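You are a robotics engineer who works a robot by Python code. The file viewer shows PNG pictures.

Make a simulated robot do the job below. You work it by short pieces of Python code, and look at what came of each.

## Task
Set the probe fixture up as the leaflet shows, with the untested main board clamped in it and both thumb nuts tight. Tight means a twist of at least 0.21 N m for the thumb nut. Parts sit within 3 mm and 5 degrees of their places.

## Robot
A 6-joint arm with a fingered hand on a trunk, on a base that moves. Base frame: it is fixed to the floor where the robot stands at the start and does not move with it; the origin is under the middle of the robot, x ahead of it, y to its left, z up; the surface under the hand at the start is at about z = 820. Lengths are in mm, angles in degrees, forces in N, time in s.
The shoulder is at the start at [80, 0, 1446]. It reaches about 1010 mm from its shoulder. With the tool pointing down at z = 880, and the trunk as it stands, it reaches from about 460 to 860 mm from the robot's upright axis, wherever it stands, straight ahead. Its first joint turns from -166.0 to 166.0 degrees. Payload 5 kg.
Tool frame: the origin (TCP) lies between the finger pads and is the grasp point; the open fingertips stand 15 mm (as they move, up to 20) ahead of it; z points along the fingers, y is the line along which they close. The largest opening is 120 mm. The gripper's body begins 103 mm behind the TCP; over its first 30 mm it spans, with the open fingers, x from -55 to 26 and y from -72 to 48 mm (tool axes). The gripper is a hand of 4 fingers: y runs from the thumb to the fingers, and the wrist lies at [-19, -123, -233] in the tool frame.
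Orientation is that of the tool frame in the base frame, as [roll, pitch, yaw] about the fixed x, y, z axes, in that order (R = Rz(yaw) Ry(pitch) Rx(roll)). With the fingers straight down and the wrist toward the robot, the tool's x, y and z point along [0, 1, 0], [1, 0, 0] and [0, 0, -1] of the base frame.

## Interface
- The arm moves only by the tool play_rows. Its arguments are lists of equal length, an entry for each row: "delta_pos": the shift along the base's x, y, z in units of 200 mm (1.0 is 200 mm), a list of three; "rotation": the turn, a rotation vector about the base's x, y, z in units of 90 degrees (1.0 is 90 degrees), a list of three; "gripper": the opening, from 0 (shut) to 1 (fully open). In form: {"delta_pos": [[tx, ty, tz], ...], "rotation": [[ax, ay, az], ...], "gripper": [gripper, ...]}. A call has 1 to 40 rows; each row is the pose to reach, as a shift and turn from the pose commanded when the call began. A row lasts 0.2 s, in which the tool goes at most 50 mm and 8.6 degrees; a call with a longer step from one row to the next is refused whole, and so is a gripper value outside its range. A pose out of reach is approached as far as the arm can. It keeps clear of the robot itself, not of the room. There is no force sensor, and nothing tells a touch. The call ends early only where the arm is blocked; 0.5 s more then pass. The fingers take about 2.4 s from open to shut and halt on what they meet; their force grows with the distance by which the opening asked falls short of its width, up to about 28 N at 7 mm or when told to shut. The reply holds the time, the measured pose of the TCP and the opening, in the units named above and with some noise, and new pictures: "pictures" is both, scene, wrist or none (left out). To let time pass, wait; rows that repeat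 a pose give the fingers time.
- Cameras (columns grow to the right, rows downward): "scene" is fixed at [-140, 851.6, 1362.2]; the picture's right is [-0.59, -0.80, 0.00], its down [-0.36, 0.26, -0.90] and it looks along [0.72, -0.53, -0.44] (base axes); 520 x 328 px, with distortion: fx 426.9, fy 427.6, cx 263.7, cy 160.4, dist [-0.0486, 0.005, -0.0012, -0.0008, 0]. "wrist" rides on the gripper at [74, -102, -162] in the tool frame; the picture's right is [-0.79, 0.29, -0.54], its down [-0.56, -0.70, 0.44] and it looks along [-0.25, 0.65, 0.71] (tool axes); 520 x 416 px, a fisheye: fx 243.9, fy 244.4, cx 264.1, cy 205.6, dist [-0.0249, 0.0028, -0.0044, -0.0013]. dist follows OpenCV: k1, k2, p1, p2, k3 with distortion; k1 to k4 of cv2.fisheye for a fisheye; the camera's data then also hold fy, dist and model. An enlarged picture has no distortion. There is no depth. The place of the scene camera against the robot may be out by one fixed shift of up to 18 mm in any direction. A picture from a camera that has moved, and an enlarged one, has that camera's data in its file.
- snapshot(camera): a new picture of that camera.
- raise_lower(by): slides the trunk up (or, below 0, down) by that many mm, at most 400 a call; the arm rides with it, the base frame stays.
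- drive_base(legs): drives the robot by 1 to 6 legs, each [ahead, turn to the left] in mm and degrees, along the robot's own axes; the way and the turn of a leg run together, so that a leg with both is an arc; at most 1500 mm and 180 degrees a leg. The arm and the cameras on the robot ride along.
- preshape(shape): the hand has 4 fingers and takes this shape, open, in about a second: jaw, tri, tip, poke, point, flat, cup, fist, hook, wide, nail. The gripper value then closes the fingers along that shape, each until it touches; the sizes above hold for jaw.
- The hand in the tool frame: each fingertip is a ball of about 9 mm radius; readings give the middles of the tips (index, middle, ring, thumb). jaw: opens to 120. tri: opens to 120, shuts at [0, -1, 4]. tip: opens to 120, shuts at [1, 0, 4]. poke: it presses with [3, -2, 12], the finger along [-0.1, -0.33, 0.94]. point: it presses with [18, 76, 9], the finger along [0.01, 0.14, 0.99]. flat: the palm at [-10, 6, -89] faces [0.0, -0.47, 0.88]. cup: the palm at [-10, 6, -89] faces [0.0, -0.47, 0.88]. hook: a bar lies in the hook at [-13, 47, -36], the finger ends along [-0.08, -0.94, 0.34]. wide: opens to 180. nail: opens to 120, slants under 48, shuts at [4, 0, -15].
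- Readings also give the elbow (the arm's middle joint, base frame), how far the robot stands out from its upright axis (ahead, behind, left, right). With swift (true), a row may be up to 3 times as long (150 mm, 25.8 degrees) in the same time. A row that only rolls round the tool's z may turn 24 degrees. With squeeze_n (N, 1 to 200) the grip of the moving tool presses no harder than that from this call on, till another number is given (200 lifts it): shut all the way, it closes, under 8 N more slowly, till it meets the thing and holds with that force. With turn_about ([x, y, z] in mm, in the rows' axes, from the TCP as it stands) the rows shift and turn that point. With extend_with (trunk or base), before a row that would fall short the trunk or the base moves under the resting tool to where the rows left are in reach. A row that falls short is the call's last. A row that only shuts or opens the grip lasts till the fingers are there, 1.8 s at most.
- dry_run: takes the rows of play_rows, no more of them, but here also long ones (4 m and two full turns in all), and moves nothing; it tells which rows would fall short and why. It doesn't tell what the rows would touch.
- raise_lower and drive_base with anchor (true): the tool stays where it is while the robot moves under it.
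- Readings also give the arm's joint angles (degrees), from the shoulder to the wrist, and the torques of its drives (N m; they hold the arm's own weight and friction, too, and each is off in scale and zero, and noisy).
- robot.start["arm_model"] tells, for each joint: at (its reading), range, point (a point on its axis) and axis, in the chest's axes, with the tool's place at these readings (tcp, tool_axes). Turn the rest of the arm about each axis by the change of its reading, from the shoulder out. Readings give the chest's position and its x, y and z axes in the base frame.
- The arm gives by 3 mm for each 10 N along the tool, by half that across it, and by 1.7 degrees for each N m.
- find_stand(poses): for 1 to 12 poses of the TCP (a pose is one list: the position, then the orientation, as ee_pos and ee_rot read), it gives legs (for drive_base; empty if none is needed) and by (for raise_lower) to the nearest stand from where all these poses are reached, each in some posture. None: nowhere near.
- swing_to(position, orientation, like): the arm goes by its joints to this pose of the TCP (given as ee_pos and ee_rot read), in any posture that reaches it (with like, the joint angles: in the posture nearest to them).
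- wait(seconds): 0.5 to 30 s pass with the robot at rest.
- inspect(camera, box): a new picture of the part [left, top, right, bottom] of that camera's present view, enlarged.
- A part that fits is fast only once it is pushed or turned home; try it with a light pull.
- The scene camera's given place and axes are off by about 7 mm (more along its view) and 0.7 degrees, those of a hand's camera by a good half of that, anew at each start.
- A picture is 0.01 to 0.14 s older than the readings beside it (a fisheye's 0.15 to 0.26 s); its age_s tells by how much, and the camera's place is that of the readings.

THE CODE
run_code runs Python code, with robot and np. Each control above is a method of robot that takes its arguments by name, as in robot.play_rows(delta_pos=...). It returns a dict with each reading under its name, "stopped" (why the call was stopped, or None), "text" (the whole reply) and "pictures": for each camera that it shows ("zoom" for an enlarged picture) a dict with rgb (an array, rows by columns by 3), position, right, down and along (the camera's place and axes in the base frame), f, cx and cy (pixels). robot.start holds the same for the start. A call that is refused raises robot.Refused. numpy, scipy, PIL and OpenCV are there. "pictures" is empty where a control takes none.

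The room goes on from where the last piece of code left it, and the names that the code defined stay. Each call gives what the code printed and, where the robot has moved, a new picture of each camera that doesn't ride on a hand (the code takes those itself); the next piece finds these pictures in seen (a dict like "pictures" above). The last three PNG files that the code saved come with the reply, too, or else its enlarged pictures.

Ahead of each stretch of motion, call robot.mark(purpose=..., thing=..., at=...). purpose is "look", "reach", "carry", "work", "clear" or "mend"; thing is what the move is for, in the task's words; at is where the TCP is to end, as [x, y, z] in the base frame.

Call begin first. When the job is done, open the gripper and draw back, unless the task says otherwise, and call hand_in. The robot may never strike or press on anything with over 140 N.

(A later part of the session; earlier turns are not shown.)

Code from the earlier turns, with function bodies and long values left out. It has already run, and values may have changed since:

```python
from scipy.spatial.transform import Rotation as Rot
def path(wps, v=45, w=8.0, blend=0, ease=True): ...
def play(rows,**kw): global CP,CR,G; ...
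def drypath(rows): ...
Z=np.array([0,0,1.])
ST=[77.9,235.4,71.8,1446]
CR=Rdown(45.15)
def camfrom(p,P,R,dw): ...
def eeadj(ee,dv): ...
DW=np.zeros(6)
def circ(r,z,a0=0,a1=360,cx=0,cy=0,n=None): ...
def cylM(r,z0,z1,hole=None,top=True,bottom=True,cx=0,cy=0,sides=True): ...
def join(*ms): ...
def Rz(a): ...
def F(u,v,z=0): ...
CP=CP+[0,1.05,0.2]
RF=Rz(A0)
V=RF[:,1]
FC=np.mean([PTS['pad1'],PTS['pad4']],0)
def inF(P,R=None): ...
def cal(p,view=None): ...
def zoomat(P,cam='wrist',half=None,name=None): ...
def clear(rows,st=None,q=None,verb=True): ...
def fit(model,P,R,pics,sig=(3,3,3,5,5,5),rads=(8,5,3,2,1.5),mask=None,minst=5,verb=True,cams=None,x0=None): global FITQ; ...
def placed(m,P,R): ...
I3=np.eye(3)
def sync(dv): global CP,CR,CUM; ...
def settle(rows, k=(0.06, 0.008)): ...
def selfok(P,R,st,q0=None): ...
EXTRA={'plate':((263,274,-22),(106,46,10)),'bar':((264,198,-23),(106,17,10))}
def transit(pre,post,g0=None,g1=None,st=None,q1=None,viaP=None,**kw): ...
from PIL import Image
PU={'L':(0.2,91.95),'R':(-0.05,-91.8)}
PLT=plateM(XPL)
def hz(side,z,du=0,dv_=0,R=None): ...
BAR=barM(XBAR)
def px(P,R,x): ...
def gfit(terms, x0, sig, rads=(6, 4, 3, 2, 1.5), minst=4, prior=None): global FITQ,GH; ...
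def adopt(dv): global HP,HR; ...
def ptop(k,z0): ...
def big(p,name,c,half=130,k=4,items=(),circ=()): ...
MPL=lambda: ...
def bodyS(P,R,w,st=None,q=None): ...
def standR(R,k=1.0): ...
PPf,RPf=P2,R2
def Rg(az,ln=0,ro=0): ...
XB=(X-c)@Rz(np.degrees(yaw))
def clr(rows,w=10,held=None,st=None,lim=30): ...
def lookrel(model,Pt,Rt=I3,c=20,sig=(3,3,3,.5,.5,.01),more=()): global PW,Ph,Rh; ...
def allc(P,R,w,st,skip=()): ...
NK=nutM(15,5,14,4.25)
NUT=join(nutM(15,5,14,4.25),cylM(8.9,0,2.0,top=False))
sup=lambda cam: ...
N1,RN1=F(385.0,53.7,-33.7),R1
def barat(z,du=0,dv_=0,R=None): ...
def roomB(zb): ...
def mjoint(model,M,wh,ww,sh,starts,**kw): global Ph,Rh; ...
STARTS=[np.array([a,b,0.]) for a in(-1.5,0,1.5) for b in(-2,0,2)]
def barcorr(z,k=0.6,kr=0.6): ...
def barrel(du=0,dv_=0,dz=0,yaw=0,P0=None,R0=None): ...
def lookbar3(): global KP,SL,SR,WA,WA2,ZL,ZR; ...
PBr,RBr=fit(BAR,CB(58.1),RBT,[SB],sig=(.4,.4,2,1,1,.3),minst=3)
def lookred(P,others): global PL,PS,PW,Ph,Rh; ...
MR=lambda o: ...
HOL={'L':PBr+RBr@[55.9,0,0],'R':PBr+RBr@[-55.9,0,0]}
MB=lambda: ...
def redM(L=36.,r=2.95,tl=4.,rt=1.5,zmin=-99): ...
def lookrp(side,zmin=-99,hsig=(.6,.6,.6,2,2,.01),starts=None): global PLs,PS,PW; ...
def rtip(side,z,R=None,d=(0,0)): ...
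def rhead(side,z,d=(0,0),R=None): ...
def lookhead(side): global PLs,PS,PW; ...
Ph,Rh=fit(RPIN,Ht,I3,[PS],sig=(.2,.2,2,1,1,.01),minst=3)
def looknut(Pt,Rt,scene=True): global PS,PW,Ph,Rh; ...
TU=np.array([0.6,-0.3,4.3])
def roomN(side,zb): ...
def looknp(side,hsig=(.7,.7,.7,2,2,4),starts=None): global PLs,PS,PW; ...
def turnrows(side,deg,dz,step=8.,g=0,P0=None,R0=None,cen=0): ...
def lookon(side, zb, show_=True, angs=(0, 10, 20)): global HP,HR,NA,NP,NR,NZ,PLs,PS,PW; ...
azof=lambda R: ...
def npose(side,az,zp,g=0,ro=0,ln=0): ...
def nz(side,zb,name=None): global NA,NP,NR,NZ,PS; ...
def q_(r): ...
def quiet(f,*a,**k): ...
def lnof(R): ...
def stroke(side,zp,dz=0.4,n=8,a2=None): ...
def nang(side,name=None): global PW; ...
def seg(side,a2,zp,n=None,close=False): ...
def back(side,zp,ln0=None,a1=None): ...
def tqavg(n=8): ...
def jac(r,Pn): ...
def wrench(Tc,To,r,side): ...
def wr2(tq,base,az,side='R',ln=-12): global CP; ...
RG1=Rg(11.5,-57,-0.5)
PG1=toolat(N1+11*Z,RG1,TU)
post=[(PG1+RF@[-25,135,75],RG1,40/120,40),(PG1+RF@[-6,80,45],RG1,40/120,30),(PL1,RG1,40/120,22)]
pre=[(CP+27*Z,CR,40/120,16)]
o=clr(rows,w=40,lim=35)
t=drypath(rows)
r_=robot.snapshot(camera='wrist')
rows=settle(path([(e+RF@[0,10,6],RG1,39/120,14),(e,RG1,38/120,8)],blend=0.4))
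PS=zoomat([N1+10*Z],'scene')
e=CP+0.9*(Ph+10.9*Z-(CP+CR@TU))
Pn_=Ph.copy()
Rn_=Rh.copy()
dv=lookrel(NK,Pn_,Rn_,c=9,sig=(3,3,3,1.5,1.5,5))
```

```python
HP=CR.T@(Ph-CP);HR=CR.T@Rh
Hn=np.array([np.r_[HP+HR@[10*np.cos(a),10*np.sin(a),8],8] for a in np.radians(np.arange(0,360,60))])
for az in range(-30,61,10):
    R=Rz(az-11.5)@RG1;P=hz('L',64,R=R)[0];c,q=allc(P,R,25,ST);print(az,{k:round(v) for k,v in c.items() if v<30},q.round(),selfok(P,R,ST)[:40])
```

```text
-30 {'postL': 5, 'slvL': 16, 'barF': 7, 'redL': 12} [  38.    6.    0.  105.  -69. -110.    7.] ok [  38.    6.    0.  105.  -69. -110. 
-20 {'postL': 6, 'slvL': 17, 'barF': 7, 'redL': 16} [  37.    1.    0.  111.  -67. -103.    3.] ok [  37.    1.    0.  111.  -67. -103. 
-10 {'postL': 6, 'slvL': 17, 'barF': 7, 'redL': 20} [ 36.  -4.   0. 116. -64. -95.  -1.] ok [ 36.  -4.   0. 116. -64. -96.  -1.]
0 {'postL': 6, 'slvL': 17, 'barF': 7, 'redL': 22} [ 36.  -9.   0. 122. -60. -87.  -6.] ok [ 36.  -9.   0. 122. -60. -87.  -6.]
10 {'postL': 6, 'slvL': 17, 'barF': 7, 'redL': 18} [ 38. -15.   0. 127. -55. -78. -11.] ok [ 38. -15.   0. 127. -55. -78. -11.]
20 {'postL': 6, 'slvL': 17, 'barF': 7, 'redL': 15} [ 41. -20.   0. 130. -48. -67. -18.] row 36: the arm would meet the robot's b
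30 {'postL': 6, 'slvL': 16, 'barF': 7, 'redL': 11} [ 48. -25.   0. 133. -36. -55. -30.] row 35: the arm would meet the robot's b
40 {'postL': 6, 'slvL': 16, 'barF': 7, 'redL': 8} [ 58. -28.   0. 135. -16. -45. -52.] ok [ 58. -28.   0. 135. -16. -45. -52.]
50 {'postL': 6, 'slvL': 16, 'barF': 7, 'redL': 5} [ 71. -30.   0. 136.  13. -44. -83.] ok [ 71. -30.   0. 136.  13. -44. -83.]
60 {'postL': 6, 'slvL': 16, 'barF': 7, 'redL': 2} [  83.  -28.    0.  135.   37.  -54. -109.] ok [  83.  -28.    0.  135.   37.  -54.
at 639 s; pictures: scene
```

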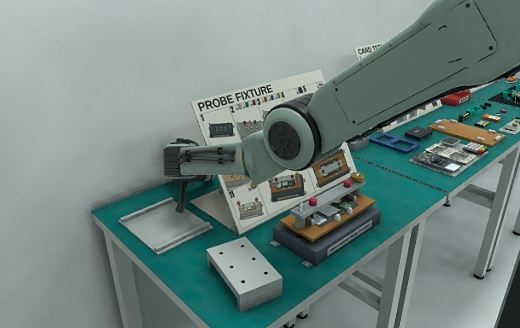

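```python
cs=cal(PS)['position']
for az in (-28,-24,-20,-15,-10,-5,0):
    R=Rz(az-11.5)@RG1;P=hz('L',82,R=R)[0];S_=bodyS(P,R,25);T=F(*PU['L'],80);d=(cs-T)/np.linalg.norm(cs-T);a=(S_[:,:3]-T)@d;m=np.linalg.norm(S_[:,:3]-T-a[:,None]*d,axis=1)-S_[:,3]
    print(az,'hand',m[:-22][a[:-22]>0].min().round(),m[:-22].argmin(),'arm',m[-22:].min().round())
```

```text
-28 hand -9.0 17 arm -38.0
-24 hand -9.0 18 arm -41.0
-20 hand -9.0 19 arm -39.0
-15 hand -9.0 19 arm -40.0
-10 hand -9.0 21 arm -47.0
-5 hand -9.0 22 arm -42.0
0 hand -10.0 23 arm -35.0
at 639 s; pictures: none, as the robot has not moved
```

```python
RL1=Rz(-12-11.5)@standR(CR,0.5)
pre=[(CP+RF@[0,3,7],CR,0,8),(CP+RF@[-6,80,47],CR,0,28),(CP+RF@[-25,135,77],CR,0,40)]
post=[hz('L',104,0,8,R=RL1)+(30,),hz('L',90,R=RL1)+(14,),hz('L',82.5,R=RL1)+(8,)]
rows=settle(transit(pre,post,g0=0,g1=0,margin=36,held=Hn,viaP=[(F(230,300,110),Rg(3,-57)),(F(60,220,140),Rg(-8,-57))],keepup=0.5,w=26));o=clr(rows,w=26,held=Hn,lim=30);b,qs,_=clear(rows);t=drypath(rows);print(len(rows),t)
for (P,R,g),q in list(zip(rows,qs))[::2]: print((RF.T@(P-FC)).round(),q.round())
```

```text
plan cost 180.3 lim 0.0 len 398.0 {'leaf': 35.8, 'postL': 24.9}
{'leaf': (13.9, 0, 102), 'wall': (11.0, 0, 49), 'postL': (11.1, 18, 15), 'table': (3.0, 0, 15), 'stand': (16.5, 0, 85), 'barF': (25.4, 19, 15), 'redL': (27.0, 19, 0), 'H:postL': (3.3, 19, 3), 'H:table': (2.1, 0, 5), 'H:barF': (24.2, 19, 5), 'H:redL': (20.0, 19, 5)}
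clear {'leaf': (11.3, 0, 100), 'wall': (11.0, 0, 49), 'postL': (5.2, 19, 15), 'table': (4.7, 0, 15), 'stand': (18.4, 0, 85), 'barF': (25.0, 19, 15), 'redL': (25.6, 18, 0)} ikerr 0.0001 qend [ 36.  -2.   0. 118. -65. -98.  -3.] J6 min -100.0
20 every row is in reach
[386.  58. -17.] [ 56.  44.   0.  27. -71. -41.  19.]
[383.  97.   6.] [ 52.  42.   0.  36. -65. -46.  12.]
[375. 150.  34.] [ 48.  41.   0.  43. -62. -53.   8.]
[329. 199.  63.] [ 42.  35.   0.  58. -59. -65.   4.]
[242. 211.  81.] [ 37.  26.   0.  77. -60. -79.   0.]
[156. 200.  98.] [ 33.  17.   0.  93. -62. -90.  -2.]
[ 76. 162. 110.] [ 32.   9.   0. 107. -65. -97.  -4.]
[ 12. 111. 116.] [  34.    1.    0.  118.  -66. -100.   -6.]
[ 2. 94. 99.] [ 36.  -2.   0. 118. -65. -99.  -4.]
[ 2. 94. 95.] [ 36.  -2.   0. 118. -65. -98.  -3.]
at 639 s; pictures: scene
```

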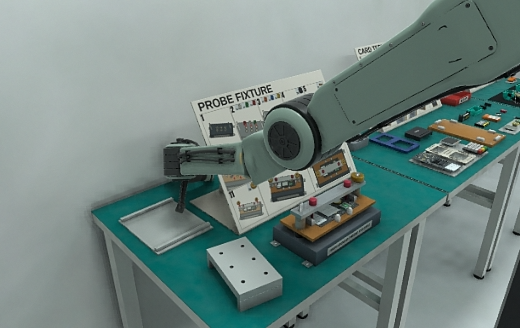

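```python
post=[hz('L',104,0,8,R=RL1)+(30,),hz('L',91,R=RL1)+(14,),hz('L',84,R=RL1)+(8,)]
rows=settle(transit(pre,post,g0=0,g1=0,margin=36,held=Hn,viaP=[(F(230,300,110),Rg(3,-57)),(F(60,220,140),Rg(-8,-57))],keepup=0.5,w=26));t=drypath(rows);assert 'every row' in t
robot.mark(purpose='carry',thing='second thumb nut',at=[float(x) for x in hz('L',64,R=RL1)[0]])
play(rows)
c=F(*PU['L'],84);PW=zoomat([c]);big(PW,'a.png',c,250,2,[(NUT,CP+CR@HP,CR@HR),(roomN('L',84),np.zeros(3),I3)])
r_=robot.snapshot(camera='wrist');Image.fromarray(np.asarray(r_['pictures']['wrist']['rgb']).astype(np.uint8)).resize((1040,832)).save('c.png')
PS=zoomat([c],'scene',name='b.png')
```

```text
plan cost 180.3 lim 0.0 len 398.0 {'leaf': 35.8, 'postL': 24.9}
t 643.1 stop None pos [405.7, 358.6, 952.3] err [-2.02  0.09  0.71] rerr [ 0.03  0.13 -0.03] w 24.4
  q [35.8, -2.3, 0.0, 118.3, -65.3, -98.6, -3.9] tq [-2.04, 12.16, 0.67, 9.77, -1.7, 0.66, 0.19] chest [-16.2, 296.4, 1388.7] tips [[1.2, 19.7, 4.7], [-10.8, -1.9, -69.8], [-32.7, -5.5, -78.2], [-0.2, -22.5, 3.0]]
at 643 s; pictures: scene, a.png, c.png, b.png
```

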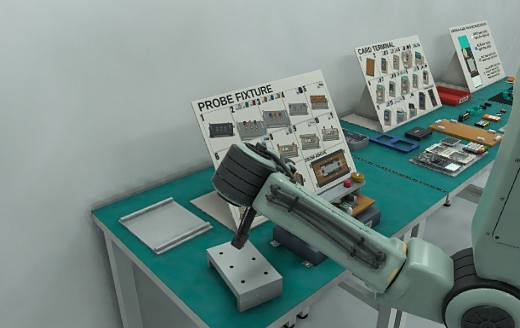

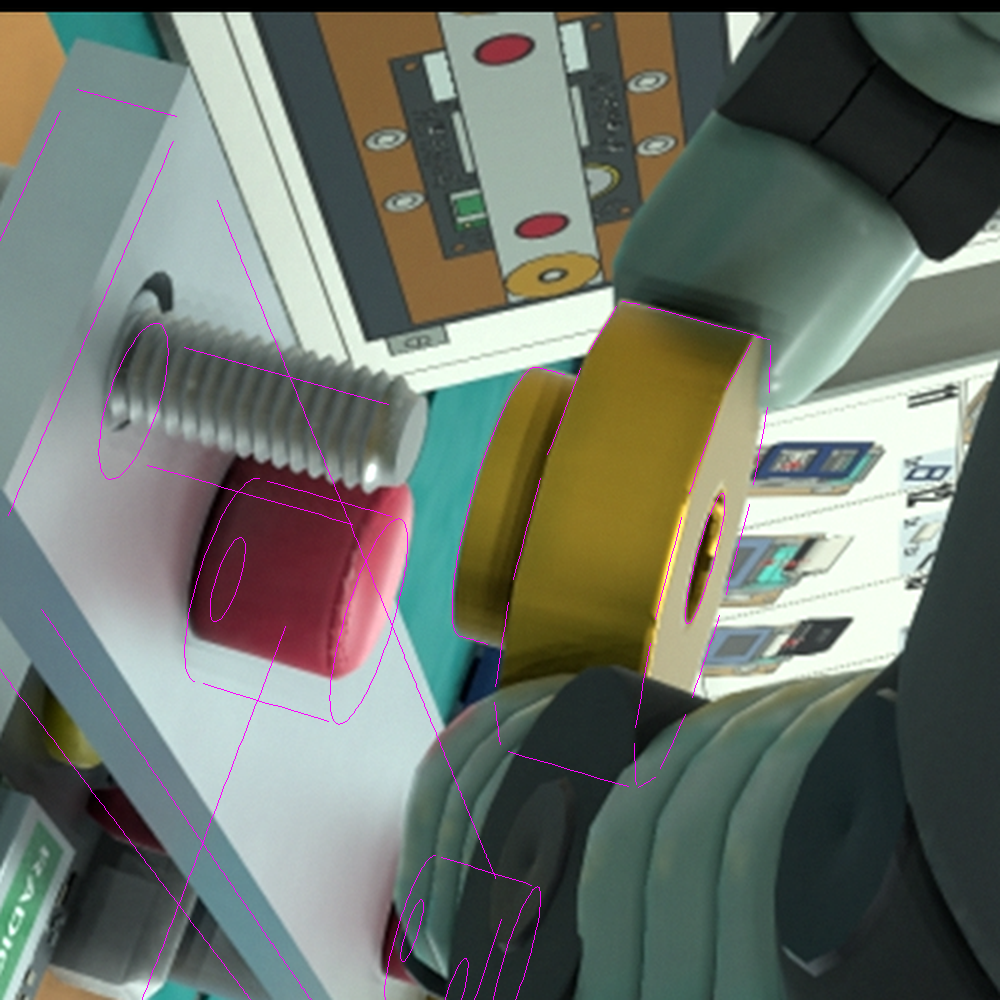

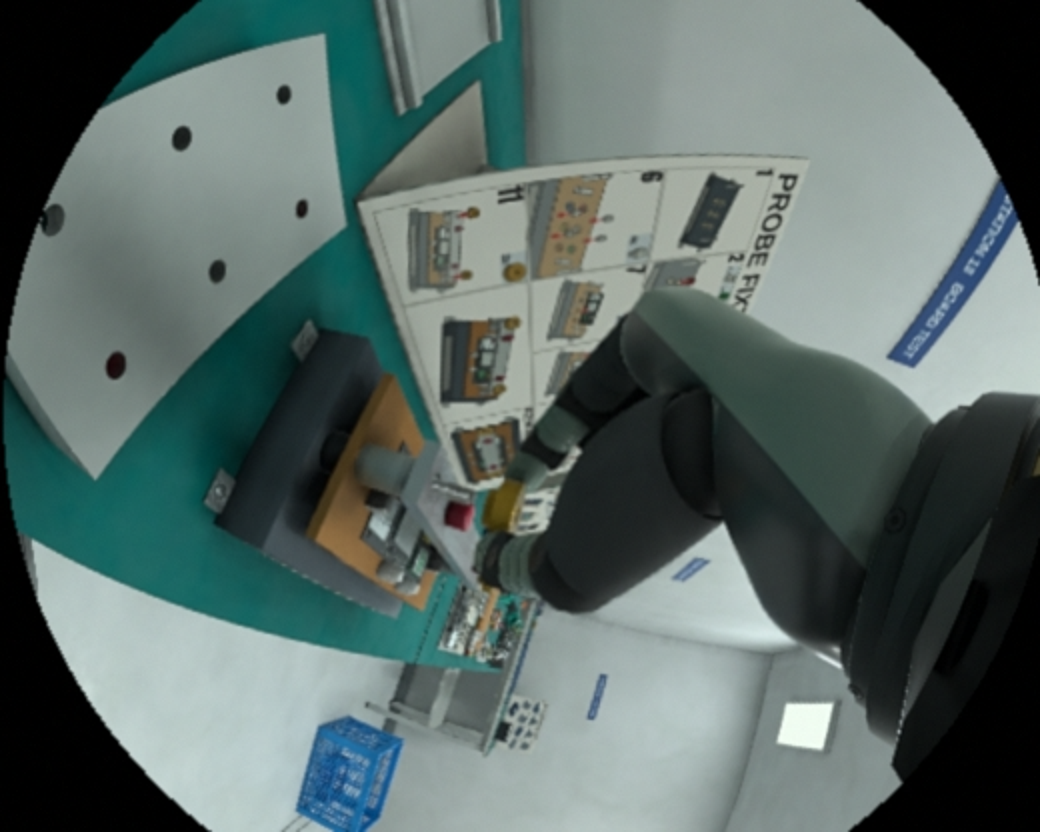

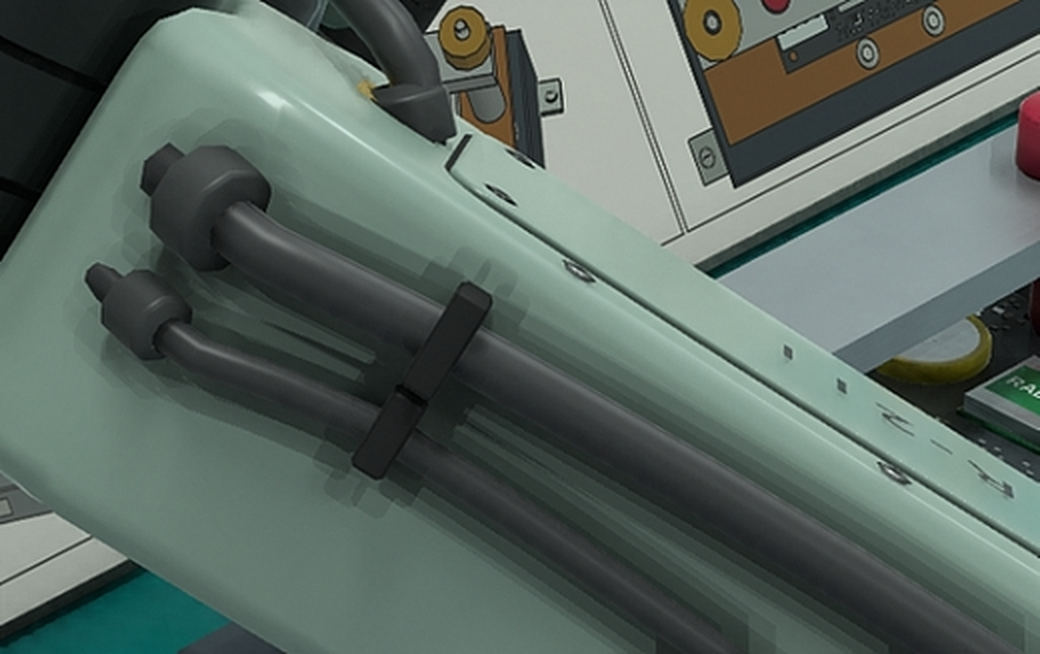

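```python
MR=join(MB(),MPL(),placed(cylM(3.9,60,76,top=False,bottom=False,cx=PU['L'][0],cy=PU['L'][1]),FC,RF),placed(cylM(3.0,77.8,77.85,top=True,bottom=False,cx=PU['L'][0],cy=PU['L'][1]),FC,RF))
PLs=[zoomat([F(-45,105,20),F(45,105,20),F(0,92,60)]),zoomat([F(-60,110,0),F(-60,110,-33),F(-60,20,0),F(-45,20,20)]),zoomat([F(60,110,0),F(60,110,-33),F(0,110,0)]),zoomat([F(-60,-110,0),F(-45,-105,20),F(-60,0,0)])]
T=F(*PU['L'],77.85)
dv=mjoint(NUT,MR,[PW],PLs+[PW],[],[s+[-2,0,1] for s in STARTS],hsig=(.7,.7,.7,2,2,4),rads=(10,8,6,4,3,2,1.5),minst=3);Pe,Re=eeadj((CP,CR),dv)
print('base',(RF.T@(Ph-T)).round(2),'axis',(RF.T@Rh[:,2]*57.3)[:2].round(1),'in hand',(Re.T@(Ph-Pe)).round(2),HP)
it=[(NUT,Ph,Rh),(MR,np.zeros(3),I3),(BAR,PBr,RBr)];big(PW,'a.png',c,250,2,it);big(PLs[0],'b.png',F(0,100,30),260,2,it);big(PLs[1],'c.png',F(-55,80,0),260,2,it)
```

```text
[(16024, [-2.2, -3.2, -0.2]), (15951, [-2.1, -3.3, -0.2]), (15923, [-2.1, -3.3, -0.2]), (14720, [-0.6, -6.3, -2.0]), (14687, [-0.6, -6.3, -2.0])]
tool [-2.17 -3.23 -0.21 -0.23 -0.4   0.  ] seen uvz [-2.07 88.77 83.69] rot [  0.42   0.5  -22.89]
base [-2.27 -3.18  5.84] axis [ 0.4 -0.5] in hand [ 9.39 -0.98  9.25] [ 9.36 -1.14  9.12]
at 643 s; pictures: a.png, b.png, c.png
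```

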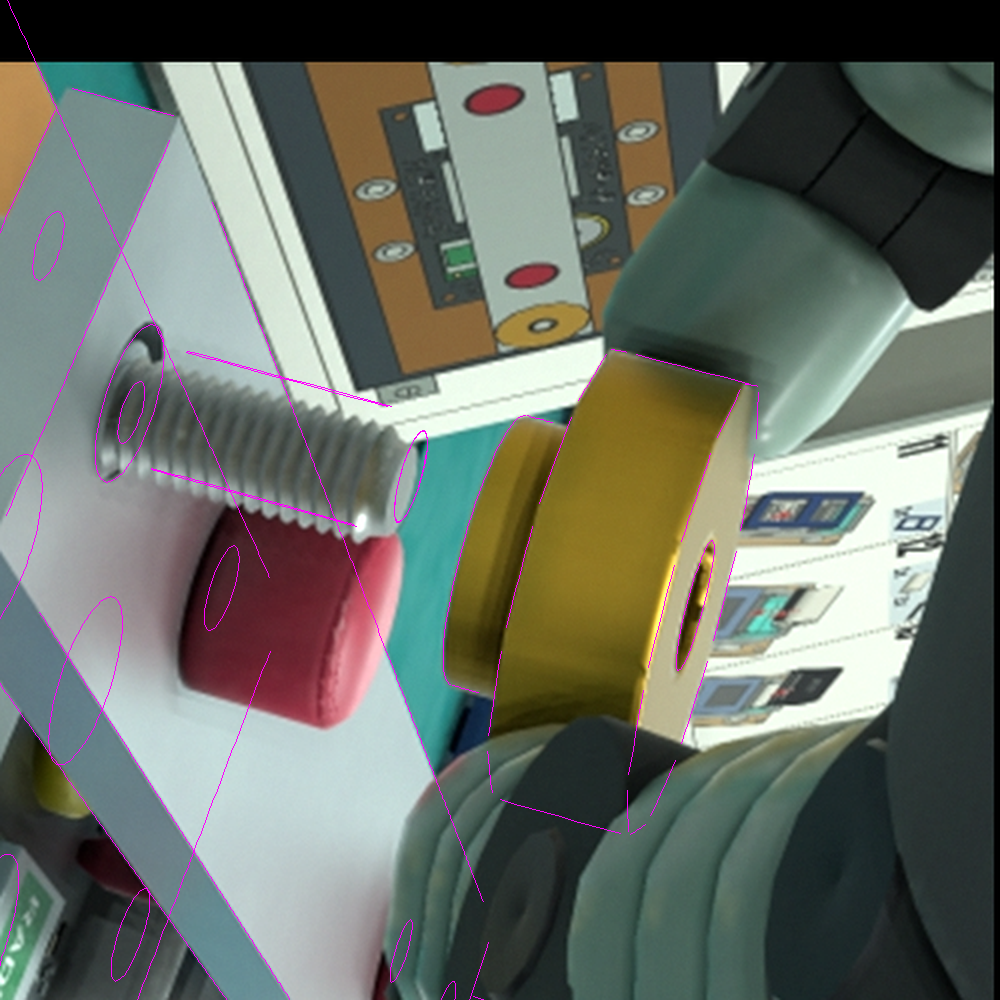

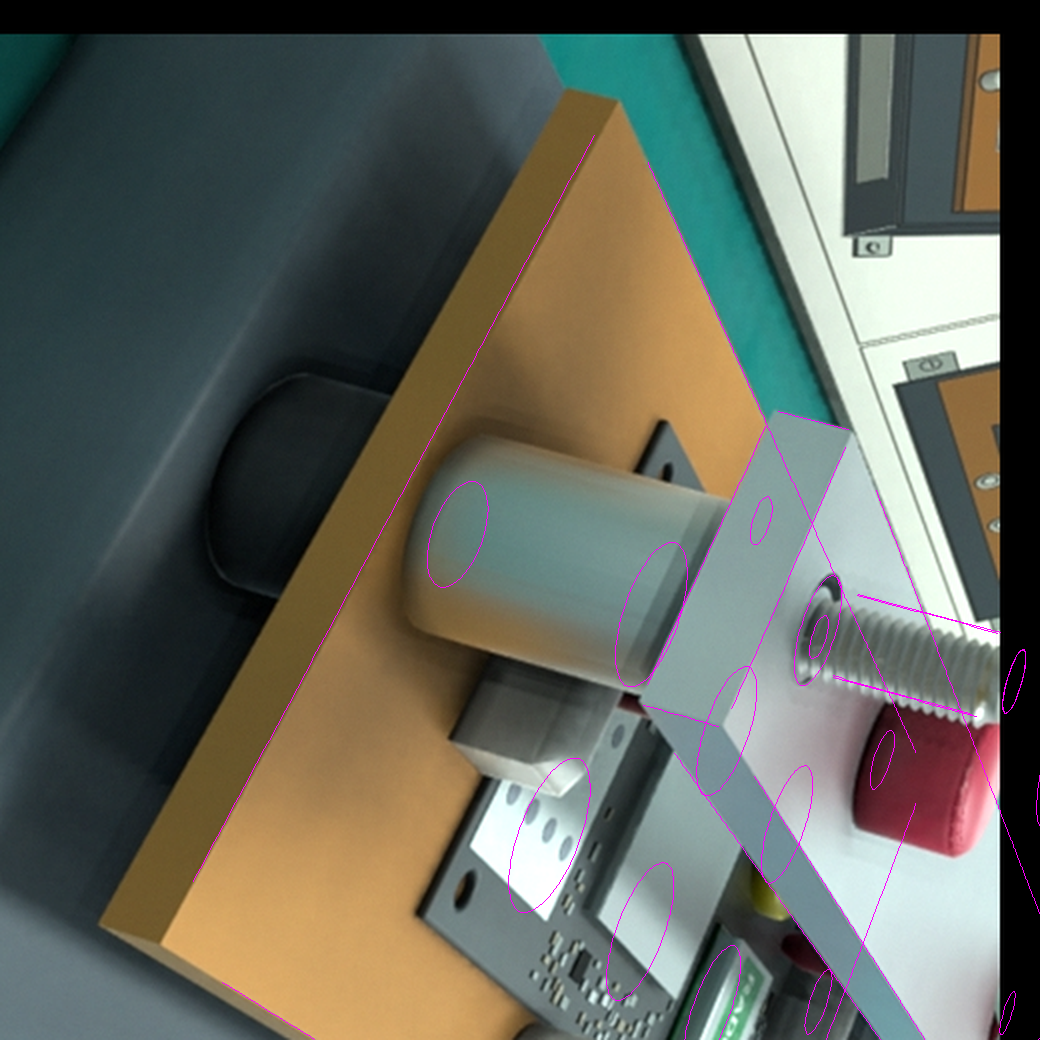

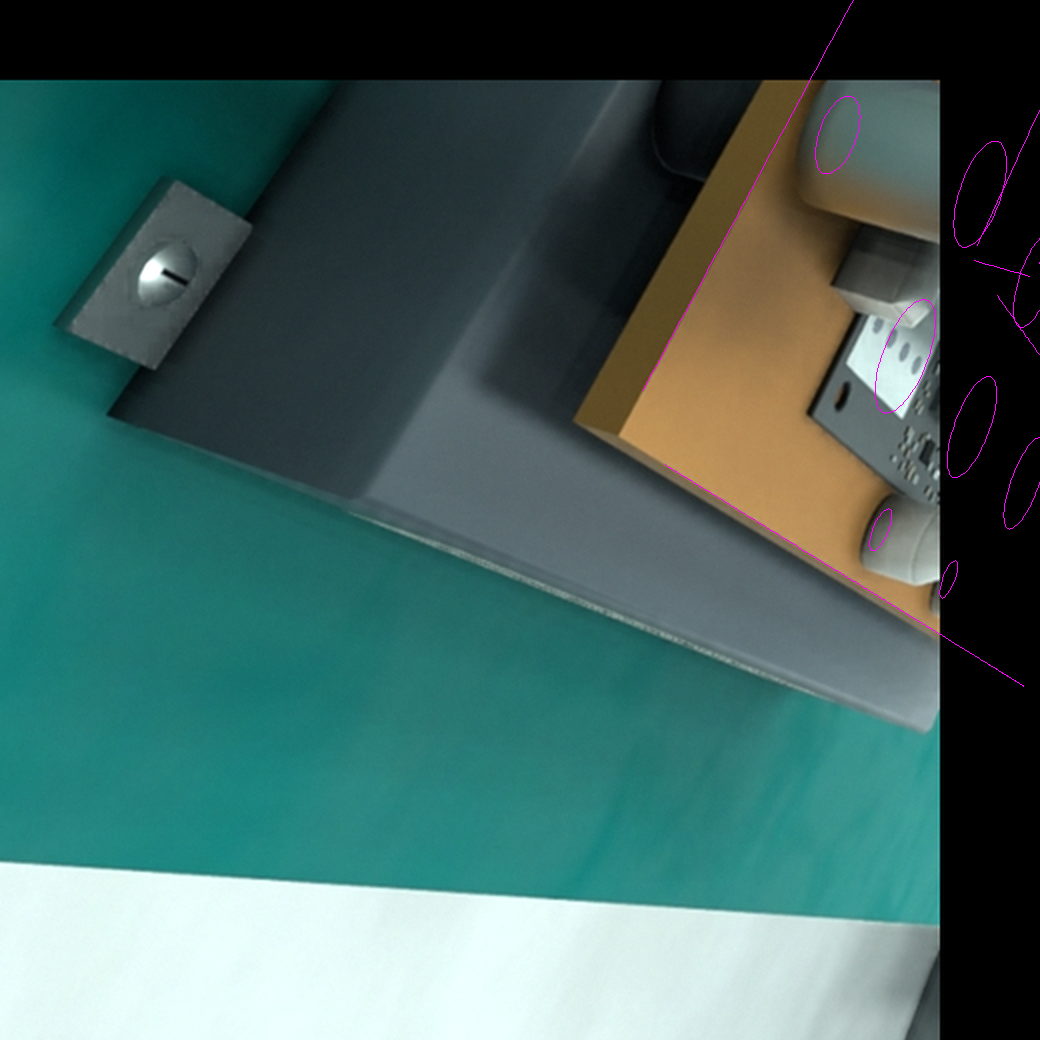

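```python
PLO=lambda cam:[L for L in MPL()(cam) if abs((RF.T@(L.mean(0)-FC))[0])>43 or abs((RF.T@(L.mean(0)-FC))[1])>102]
PTL=placed(lambda cam:[circ(3.05,77.85,cx=PU['L'][0],cy=PU['L'][1])],FC,RF)
BO_=lambda cam:[L for L in BAR(cam) if np.linalg.norm(L[0]-L[-1])>3]
def lookL(x0=None,new=True):
    global Ph,Rh,PW,PLs,XB
    c=CP+CR@HP
    if new: PW=zoomat([(c+T)/2]);PLs=[zoomat([F(-45,105,20),F(45,105,20),F(0,92,60)]),zoomat([F(-45,105,20),F(-45,-105,20)]),zoomat([F(-15,105,58),F(15,105,58),F(-15,-105,58)])]
    ee=(CP.copy(),CR.copy());cw=lambda p:(lambda x:camfrom(p,*px(*ee,x),DW))
    def hp(x):
        Pe,Re=px(*ee,x);Pi,Ri=px(HP,HR,x[6:12]);return Pe+Re@Pi,Re@Ri
    def bp(x): return PBr+RF@[x[12],x[13],x[15]],Rz(x[14])@RBr
    I0=lambda x:(np.zeros(3),I3)
    terms=[(PW,cw(PW),NUT,hp,1),(PW,cw(PW),PTL,I0,3)]+[(p,cw(p),PLO,I0,1) for p in PLs[:2]]+[(p,cw(p),BO_,bp,1) for p in [PW,PLs[0],PLs[2]]]
    out=[]
    for s in ([0,0,0],[1,0,0],[-1,0,0],[0,1,0],[0,-1,0]):
        x=np.zeros(16) if x0 is None else x0.copy();x[:3]+=s
        x=gfit(terms,x,[3,3,3,.4,.4,.4,.7,.7,.7,2,2,4,.6,.7,.4,.1],(10,8,6,4,3,2,1.5),3);Ph,Rh=hp(x);out.append(x);print((RF.T@(Ph-T)).round(2),x[:6].round(2),x[6:9].round(2),x[12:].round(2),FITQ[-30:])
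    x=np.median(out,axis=0);Ph,Rh=hp(x);XB=x
    for p in [PW]+PLs: p['ee']=ee;p['dv']=x[:6]
    print('base',(RF.T@(Ph-T)).round(2),'axis',(RF.T@Rh[:,2]*57.3)[:2].round(1))
    it=[(NUT,Ph,Rh),(join(PLO,placed(ptop('L',60),FC,RF)),np.zeros(3),I3),(BAR,*bp(x))];big(PW,'a.png',(Ph+T)/2,250,2,it);big(PLs[0],'b.png',F(0,100,35),260,2,it);return x[:6]
x0=np.zeros(16);x0[:6]=dv+[0.9,0,0,0,0,0];x0[12:15]=[0.4,0.4,-0.3]
dv=lookL(x0)
```

```text
[-0.38 -3.37  5.39] [-0.12 -3.2  -0.66 -0.42  0.21 -0.46] [0.05 0.17 0.14] [ 0.85  0.89 -0.39 -0.08] , 270, 597, 487, 711] inl 0.91
[-0.39 -3.38  5.39] [-0.13 -3.21 -0.67 -0.42  0.2  -0.46] [0.05 0.17 0.14] [ 0.85  0.89 -0.39 -0.08] , 272, 597, 487, 711] inl 0.91
[-0.38 -3.37  5.39] [-0.12 -3.2  -0.67 -0.42  0.21 -0.46] [0.05 0.17 0.14] [ 0.85  0.89 -0.39 -0.08] , 270, 597, 487, 711] inl 0.91
[-0.38 -3.37  5.39] [-0.12 -3.2  -0.67 -0.42  0.21 -0.46] [0.05 0.17 0.14] [ 0.85  0.89 -0.39 -0.08] , 270, 597, 487, 711] inl 0.91
[-0.38 -3.37  5.39] [-0.13 -3.2  -0.66 -0.42  0.21 -0.46] [0.05 0.17 0.14] [ 0.85  0.89 -0.39 -0.08] , 270, 597, 487, 711] inl 0.91
base [-0.38 -3.37  5.39] axis [ 1.  -0.4]
at 643 s; pictures: a.png, b.png
```

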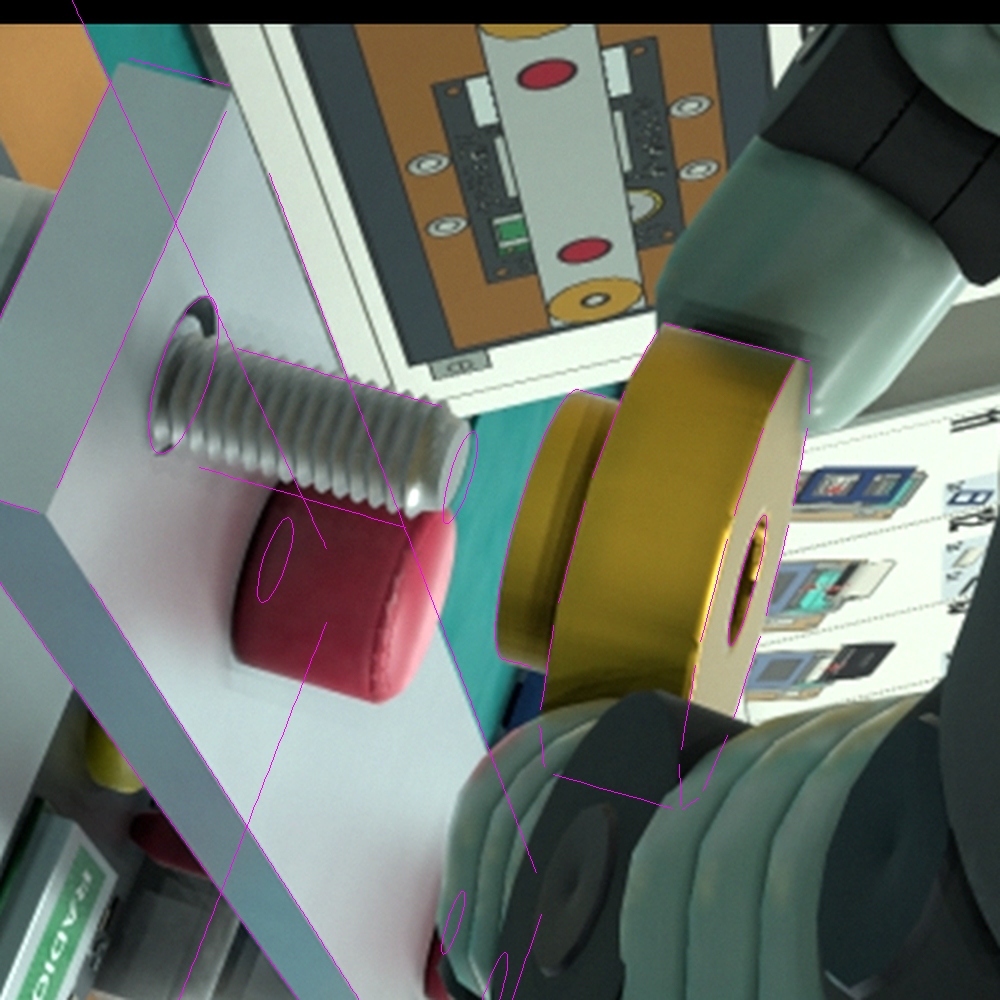

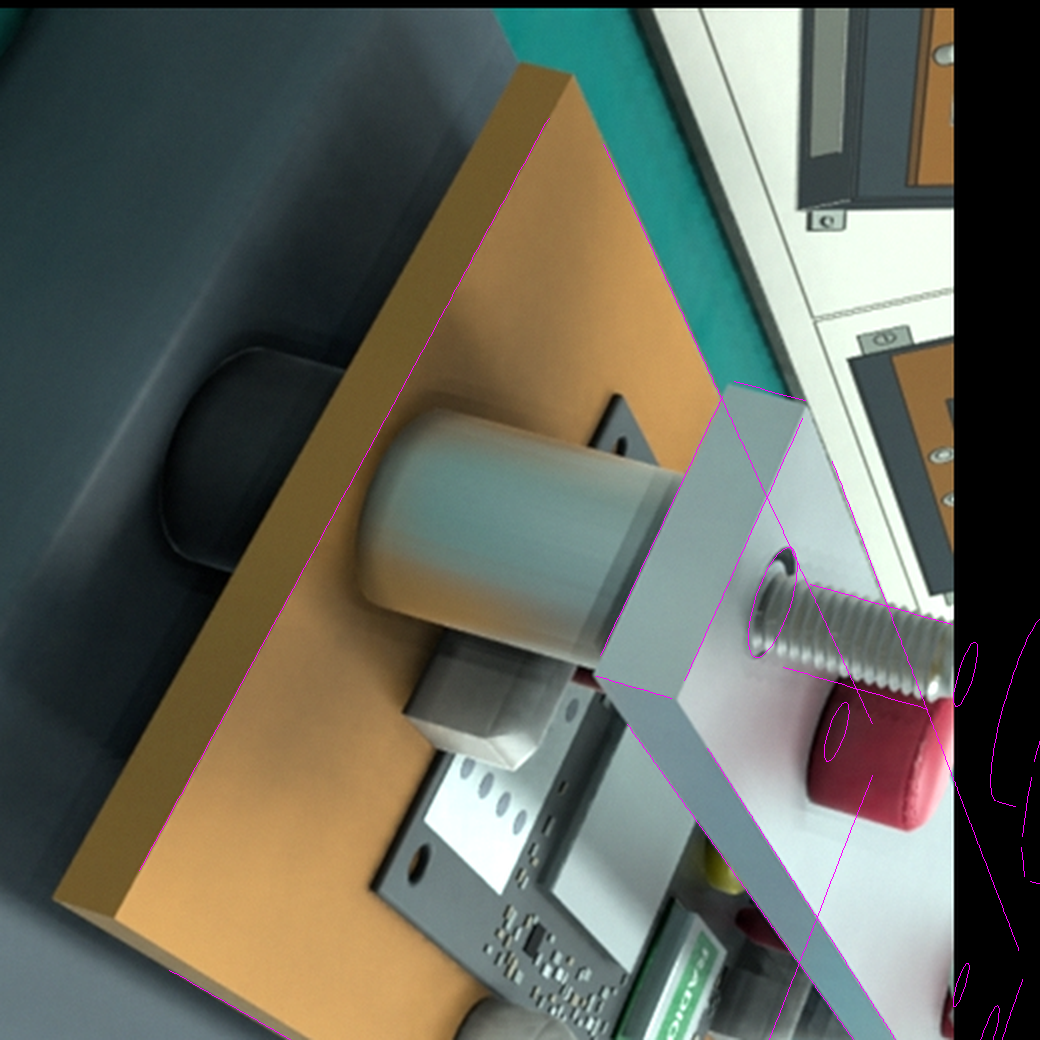

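```python
S1=zoomat([F(0,-95,50)],'scene');S2=zoomat([F(-45,-100,20)],'scene')
PB2,RB2=fit(BO_,PBr,RBr,[S1],sig=(1,1,.05,.02,.02,.5),rads=(6,4,3,2,1.5),minst=3);print('bar shift',RF.T@(PB2-PBr),Rot.from_matrix(RB2@RBr.T).as_rotvec(degrees=True))
PLO0=lambda cam:[L for L in PLT(cam) if abs(L.mean(0)[0])>43 or abs(L.mean(0)[1])>102]
print([L.mean(0).round() for L in PLO0(np.array([-500,600,500.]))],inF(PPf,RPf),inF(PBr,RBr))
PP2,RP2=fit(PLO0,PPf,RPf,[S1,S2],sig=(1,1,.05,.02,.02,.5),rads=(6,4,3,2,1.5),minst=3);print('plate shift',RF.T@(PP2-PPf),Rot.from_matrix(RP2@RPf.T).as_rotvec(degrees=True))
big(S1,'a.png',F(0,-95,50),200,3,[(BAR,PB2,RB2),(PLO0,PP2,RP2)]);big(S2,'b.png',F(-45,-100,20),200,3,[(BAR,PB2,RB2),(PLO0,PP2,RP2)])
```

```text
fit d [ 0.64  1.04 -0.    0.    0.   -0.27] sd [0.1  0.36 0.05 0.02 0.02 0.09] n [465] inl 0.99
bar shift [ 0.75  0.97 -0.  ] [ 0.    0.   -0.27]
[array([-92.,   0.,   0.]), array([92.,  0.,  0.]), array([-105.,    0.,    0.]), array([105.,  -0.,   0.])] uvz [-0.11 -0.91 20.1 ] rot [-0.02 -0.03 89.92] uvz [-0.17 -0.09 58.25] rot [-0.15 -0.14 89.89]
fit d [-0.06  0.58 -0.    0.    0.    0.05] sd [0.94 0.21 0.05 0.02 0.02 0.33] n [62, 61] inl 0.98
plate shift [-0.    0.58 -0.  ] [0.   0.   0.05]
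at 643 s; pictures: a.png, b.png
```

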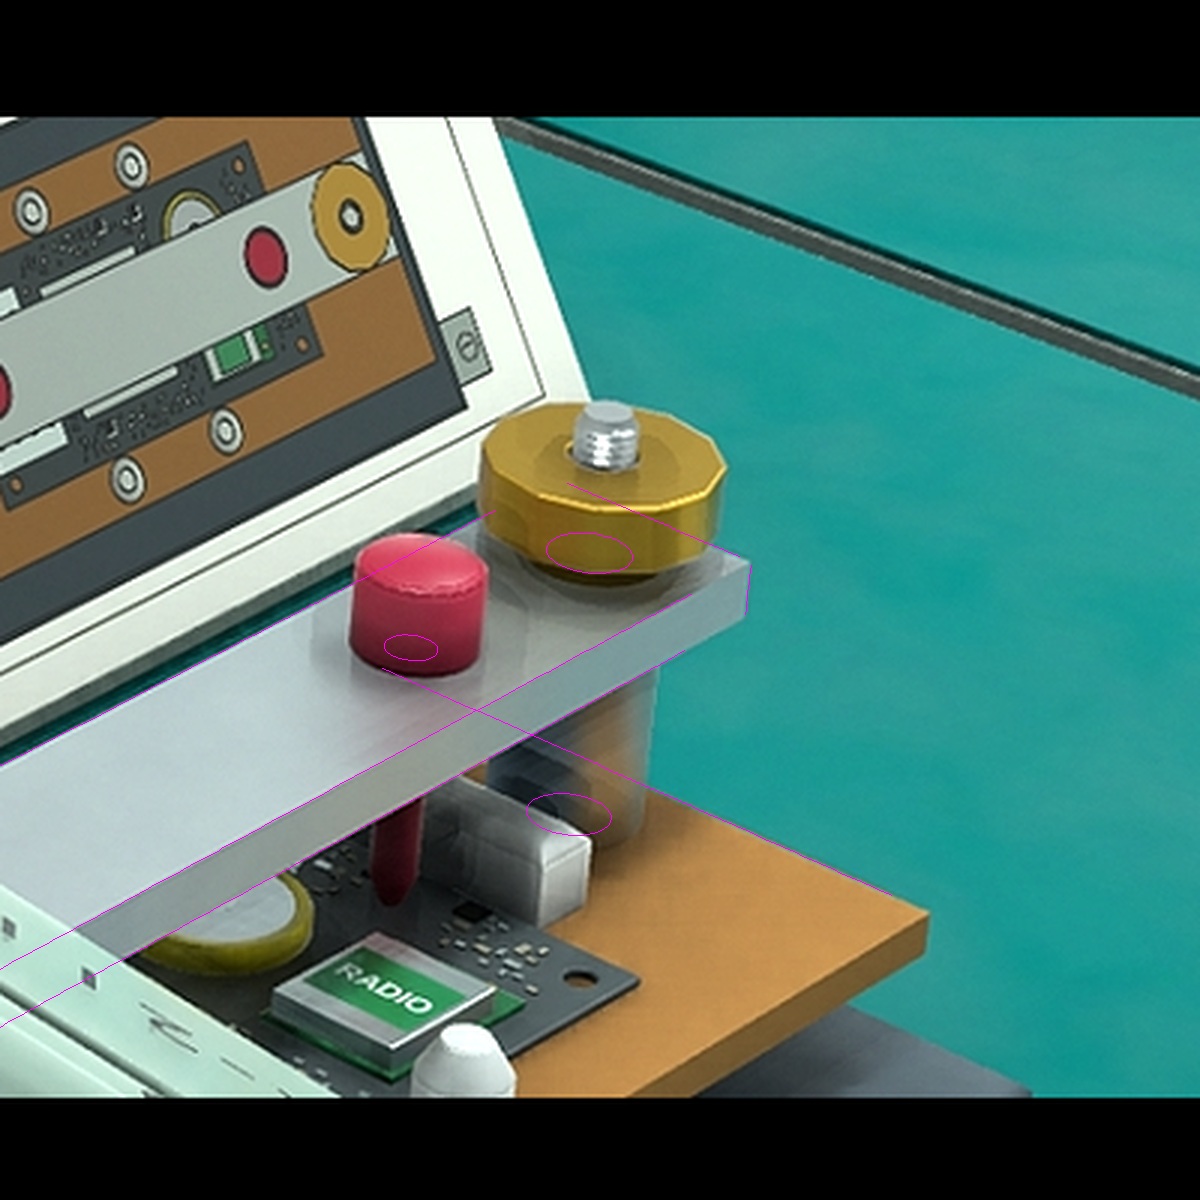

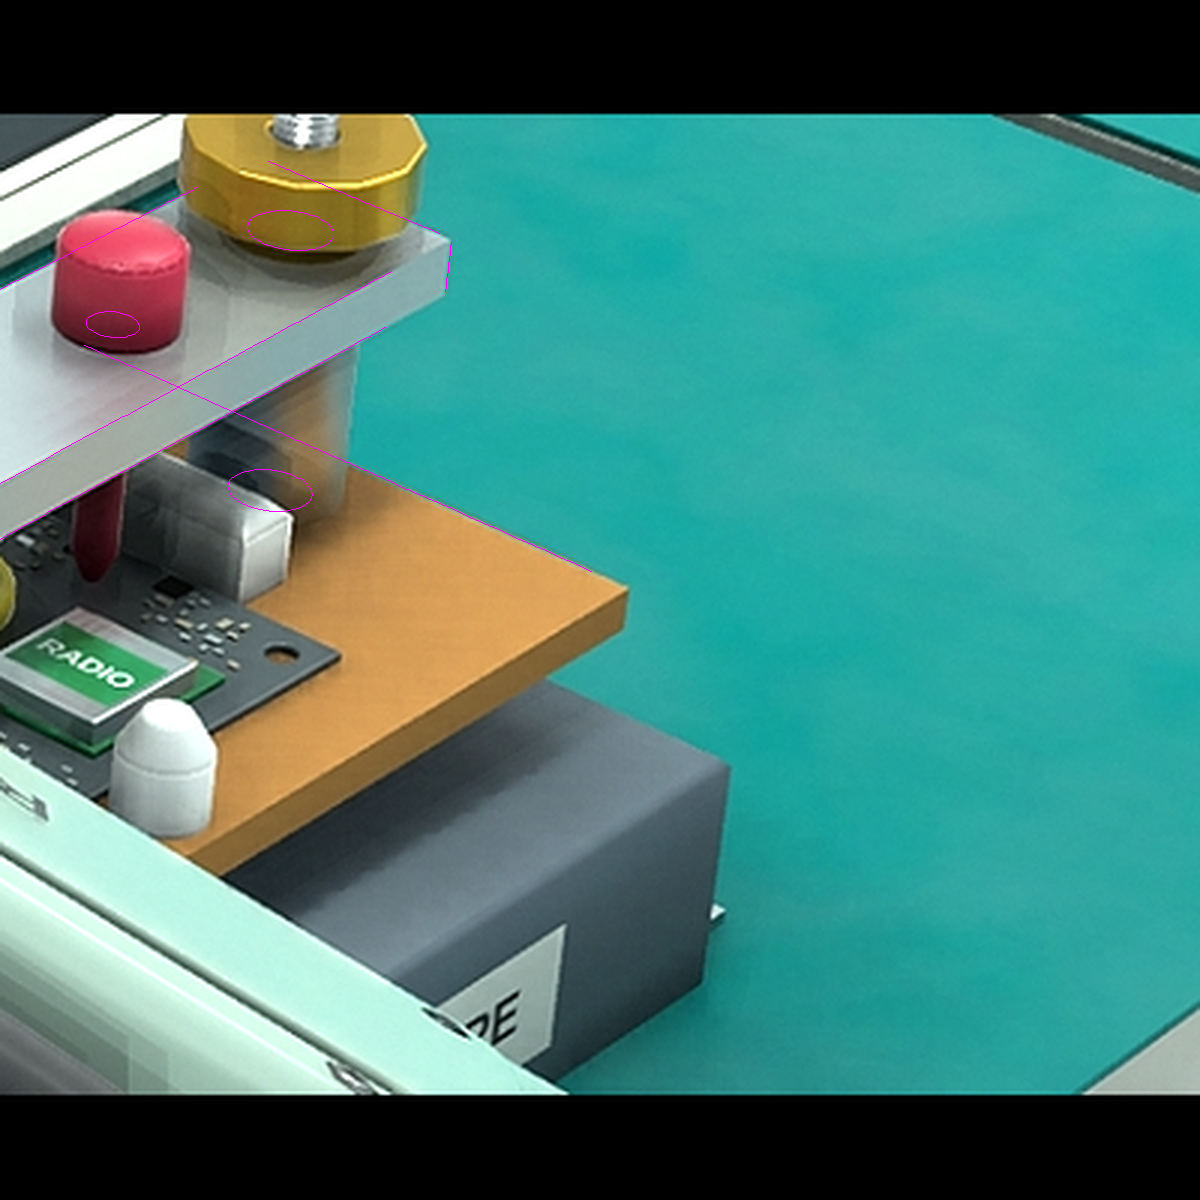

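```python
PBr0,RBr0=PBr.copy(),RBr.copy();PBr,RBr=PB2,RB2;PPf0=PPf.copy();PPf=PPf+RF@[0,0.55,0]
for k in 'LR':
    d_=0.7*(PBr+RBr@RBr0.T@(HOL[k]-PBr0)-HOL[k]);HOL[k]=HOL[k]+d_;c_,h_=EXTRA['red'+k];EXTRA['red'+k]=(np.array(c_)+RF.T@d_,h_)
d_=dv.copy();d_[:3]+=RF@([-1.4,-2.85,5.5]-RF.T@(Ph-T));Ph=T+RF@[-1.4,-2.85,5.5];adopt(d_)
R1=standR(CR,0.5)
play(settle([hz('L',82,-0.3,-0.6,R1),hz('L',80,0,0,R1)]))
x0=np.zeros(16);dv=lookL(x0)
```

```text
t 643.9 stop None pos [405.9, 360.2, 947.1] err [-1.62  1.46 -0.59] rerr [0.39 0.08 0.43] w 24.4
  q [35.1, -2.4, 0.0, 117.3, -65.8, -98.5, -2.6] tq [-1.66, 12.11, 0.73, 10.43, -1.63, 0.66, 0.14] chest [-16.4, 296.3, 1388.7] tips [[1.2, 19.7, 4.7], [-10.8, -1.9, -69.8], [-32.7, -5.5, -78.2], [-0.2, -22.5, 3.0]]
[0.37 0.33 0.85] [ 0.33  0.51 -1.2  -0.02  0.15 -0.04] [0.02 0.06 0.17] [ 0.13  0.46 -0.13 -0.08] , 270, 509, 458, 659] inl 0.90
[0.36 0.4  0.88] [ 0.31  0.57 -1.16 -0.01  0.15 -0.04] [0.02 0.06 0.17] [ 0.13  0.41 -0.13 -0.08] , 267, 518, 458, 670] inl 0.89
[0.37 0.33 0.85] [ 0.33  0.51 -1.2  -0.02  0.15 -0.04] [0.02 0.06 0.17] [ 0.13  0.46 -0.13 -0.08] , 270, 509, 458, 659] inl 0.90
[0.36 0.35 0.86] [ 0.32  0.53 -1.19 -0.02  0.15 -0.04] [0.02 0.06 0.17] [ 0.13  0.45 -0.13 -0.08] , 270, 511, 458, 661] inl 0.90
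[0.37 0.34 0.85] [ 0.32  0.51 -1.2  -0.02  0.15 -0.04] [0.02 0.06 0.17] [ 0.13  0.46 -0.13 -0.08] , 270, 509, 458, 659] inl 0.90
base [0.37 0.34 0.85] axis [ 0.7 -0.2]
at 644 s; pictures: scene, a.png, b.png
```

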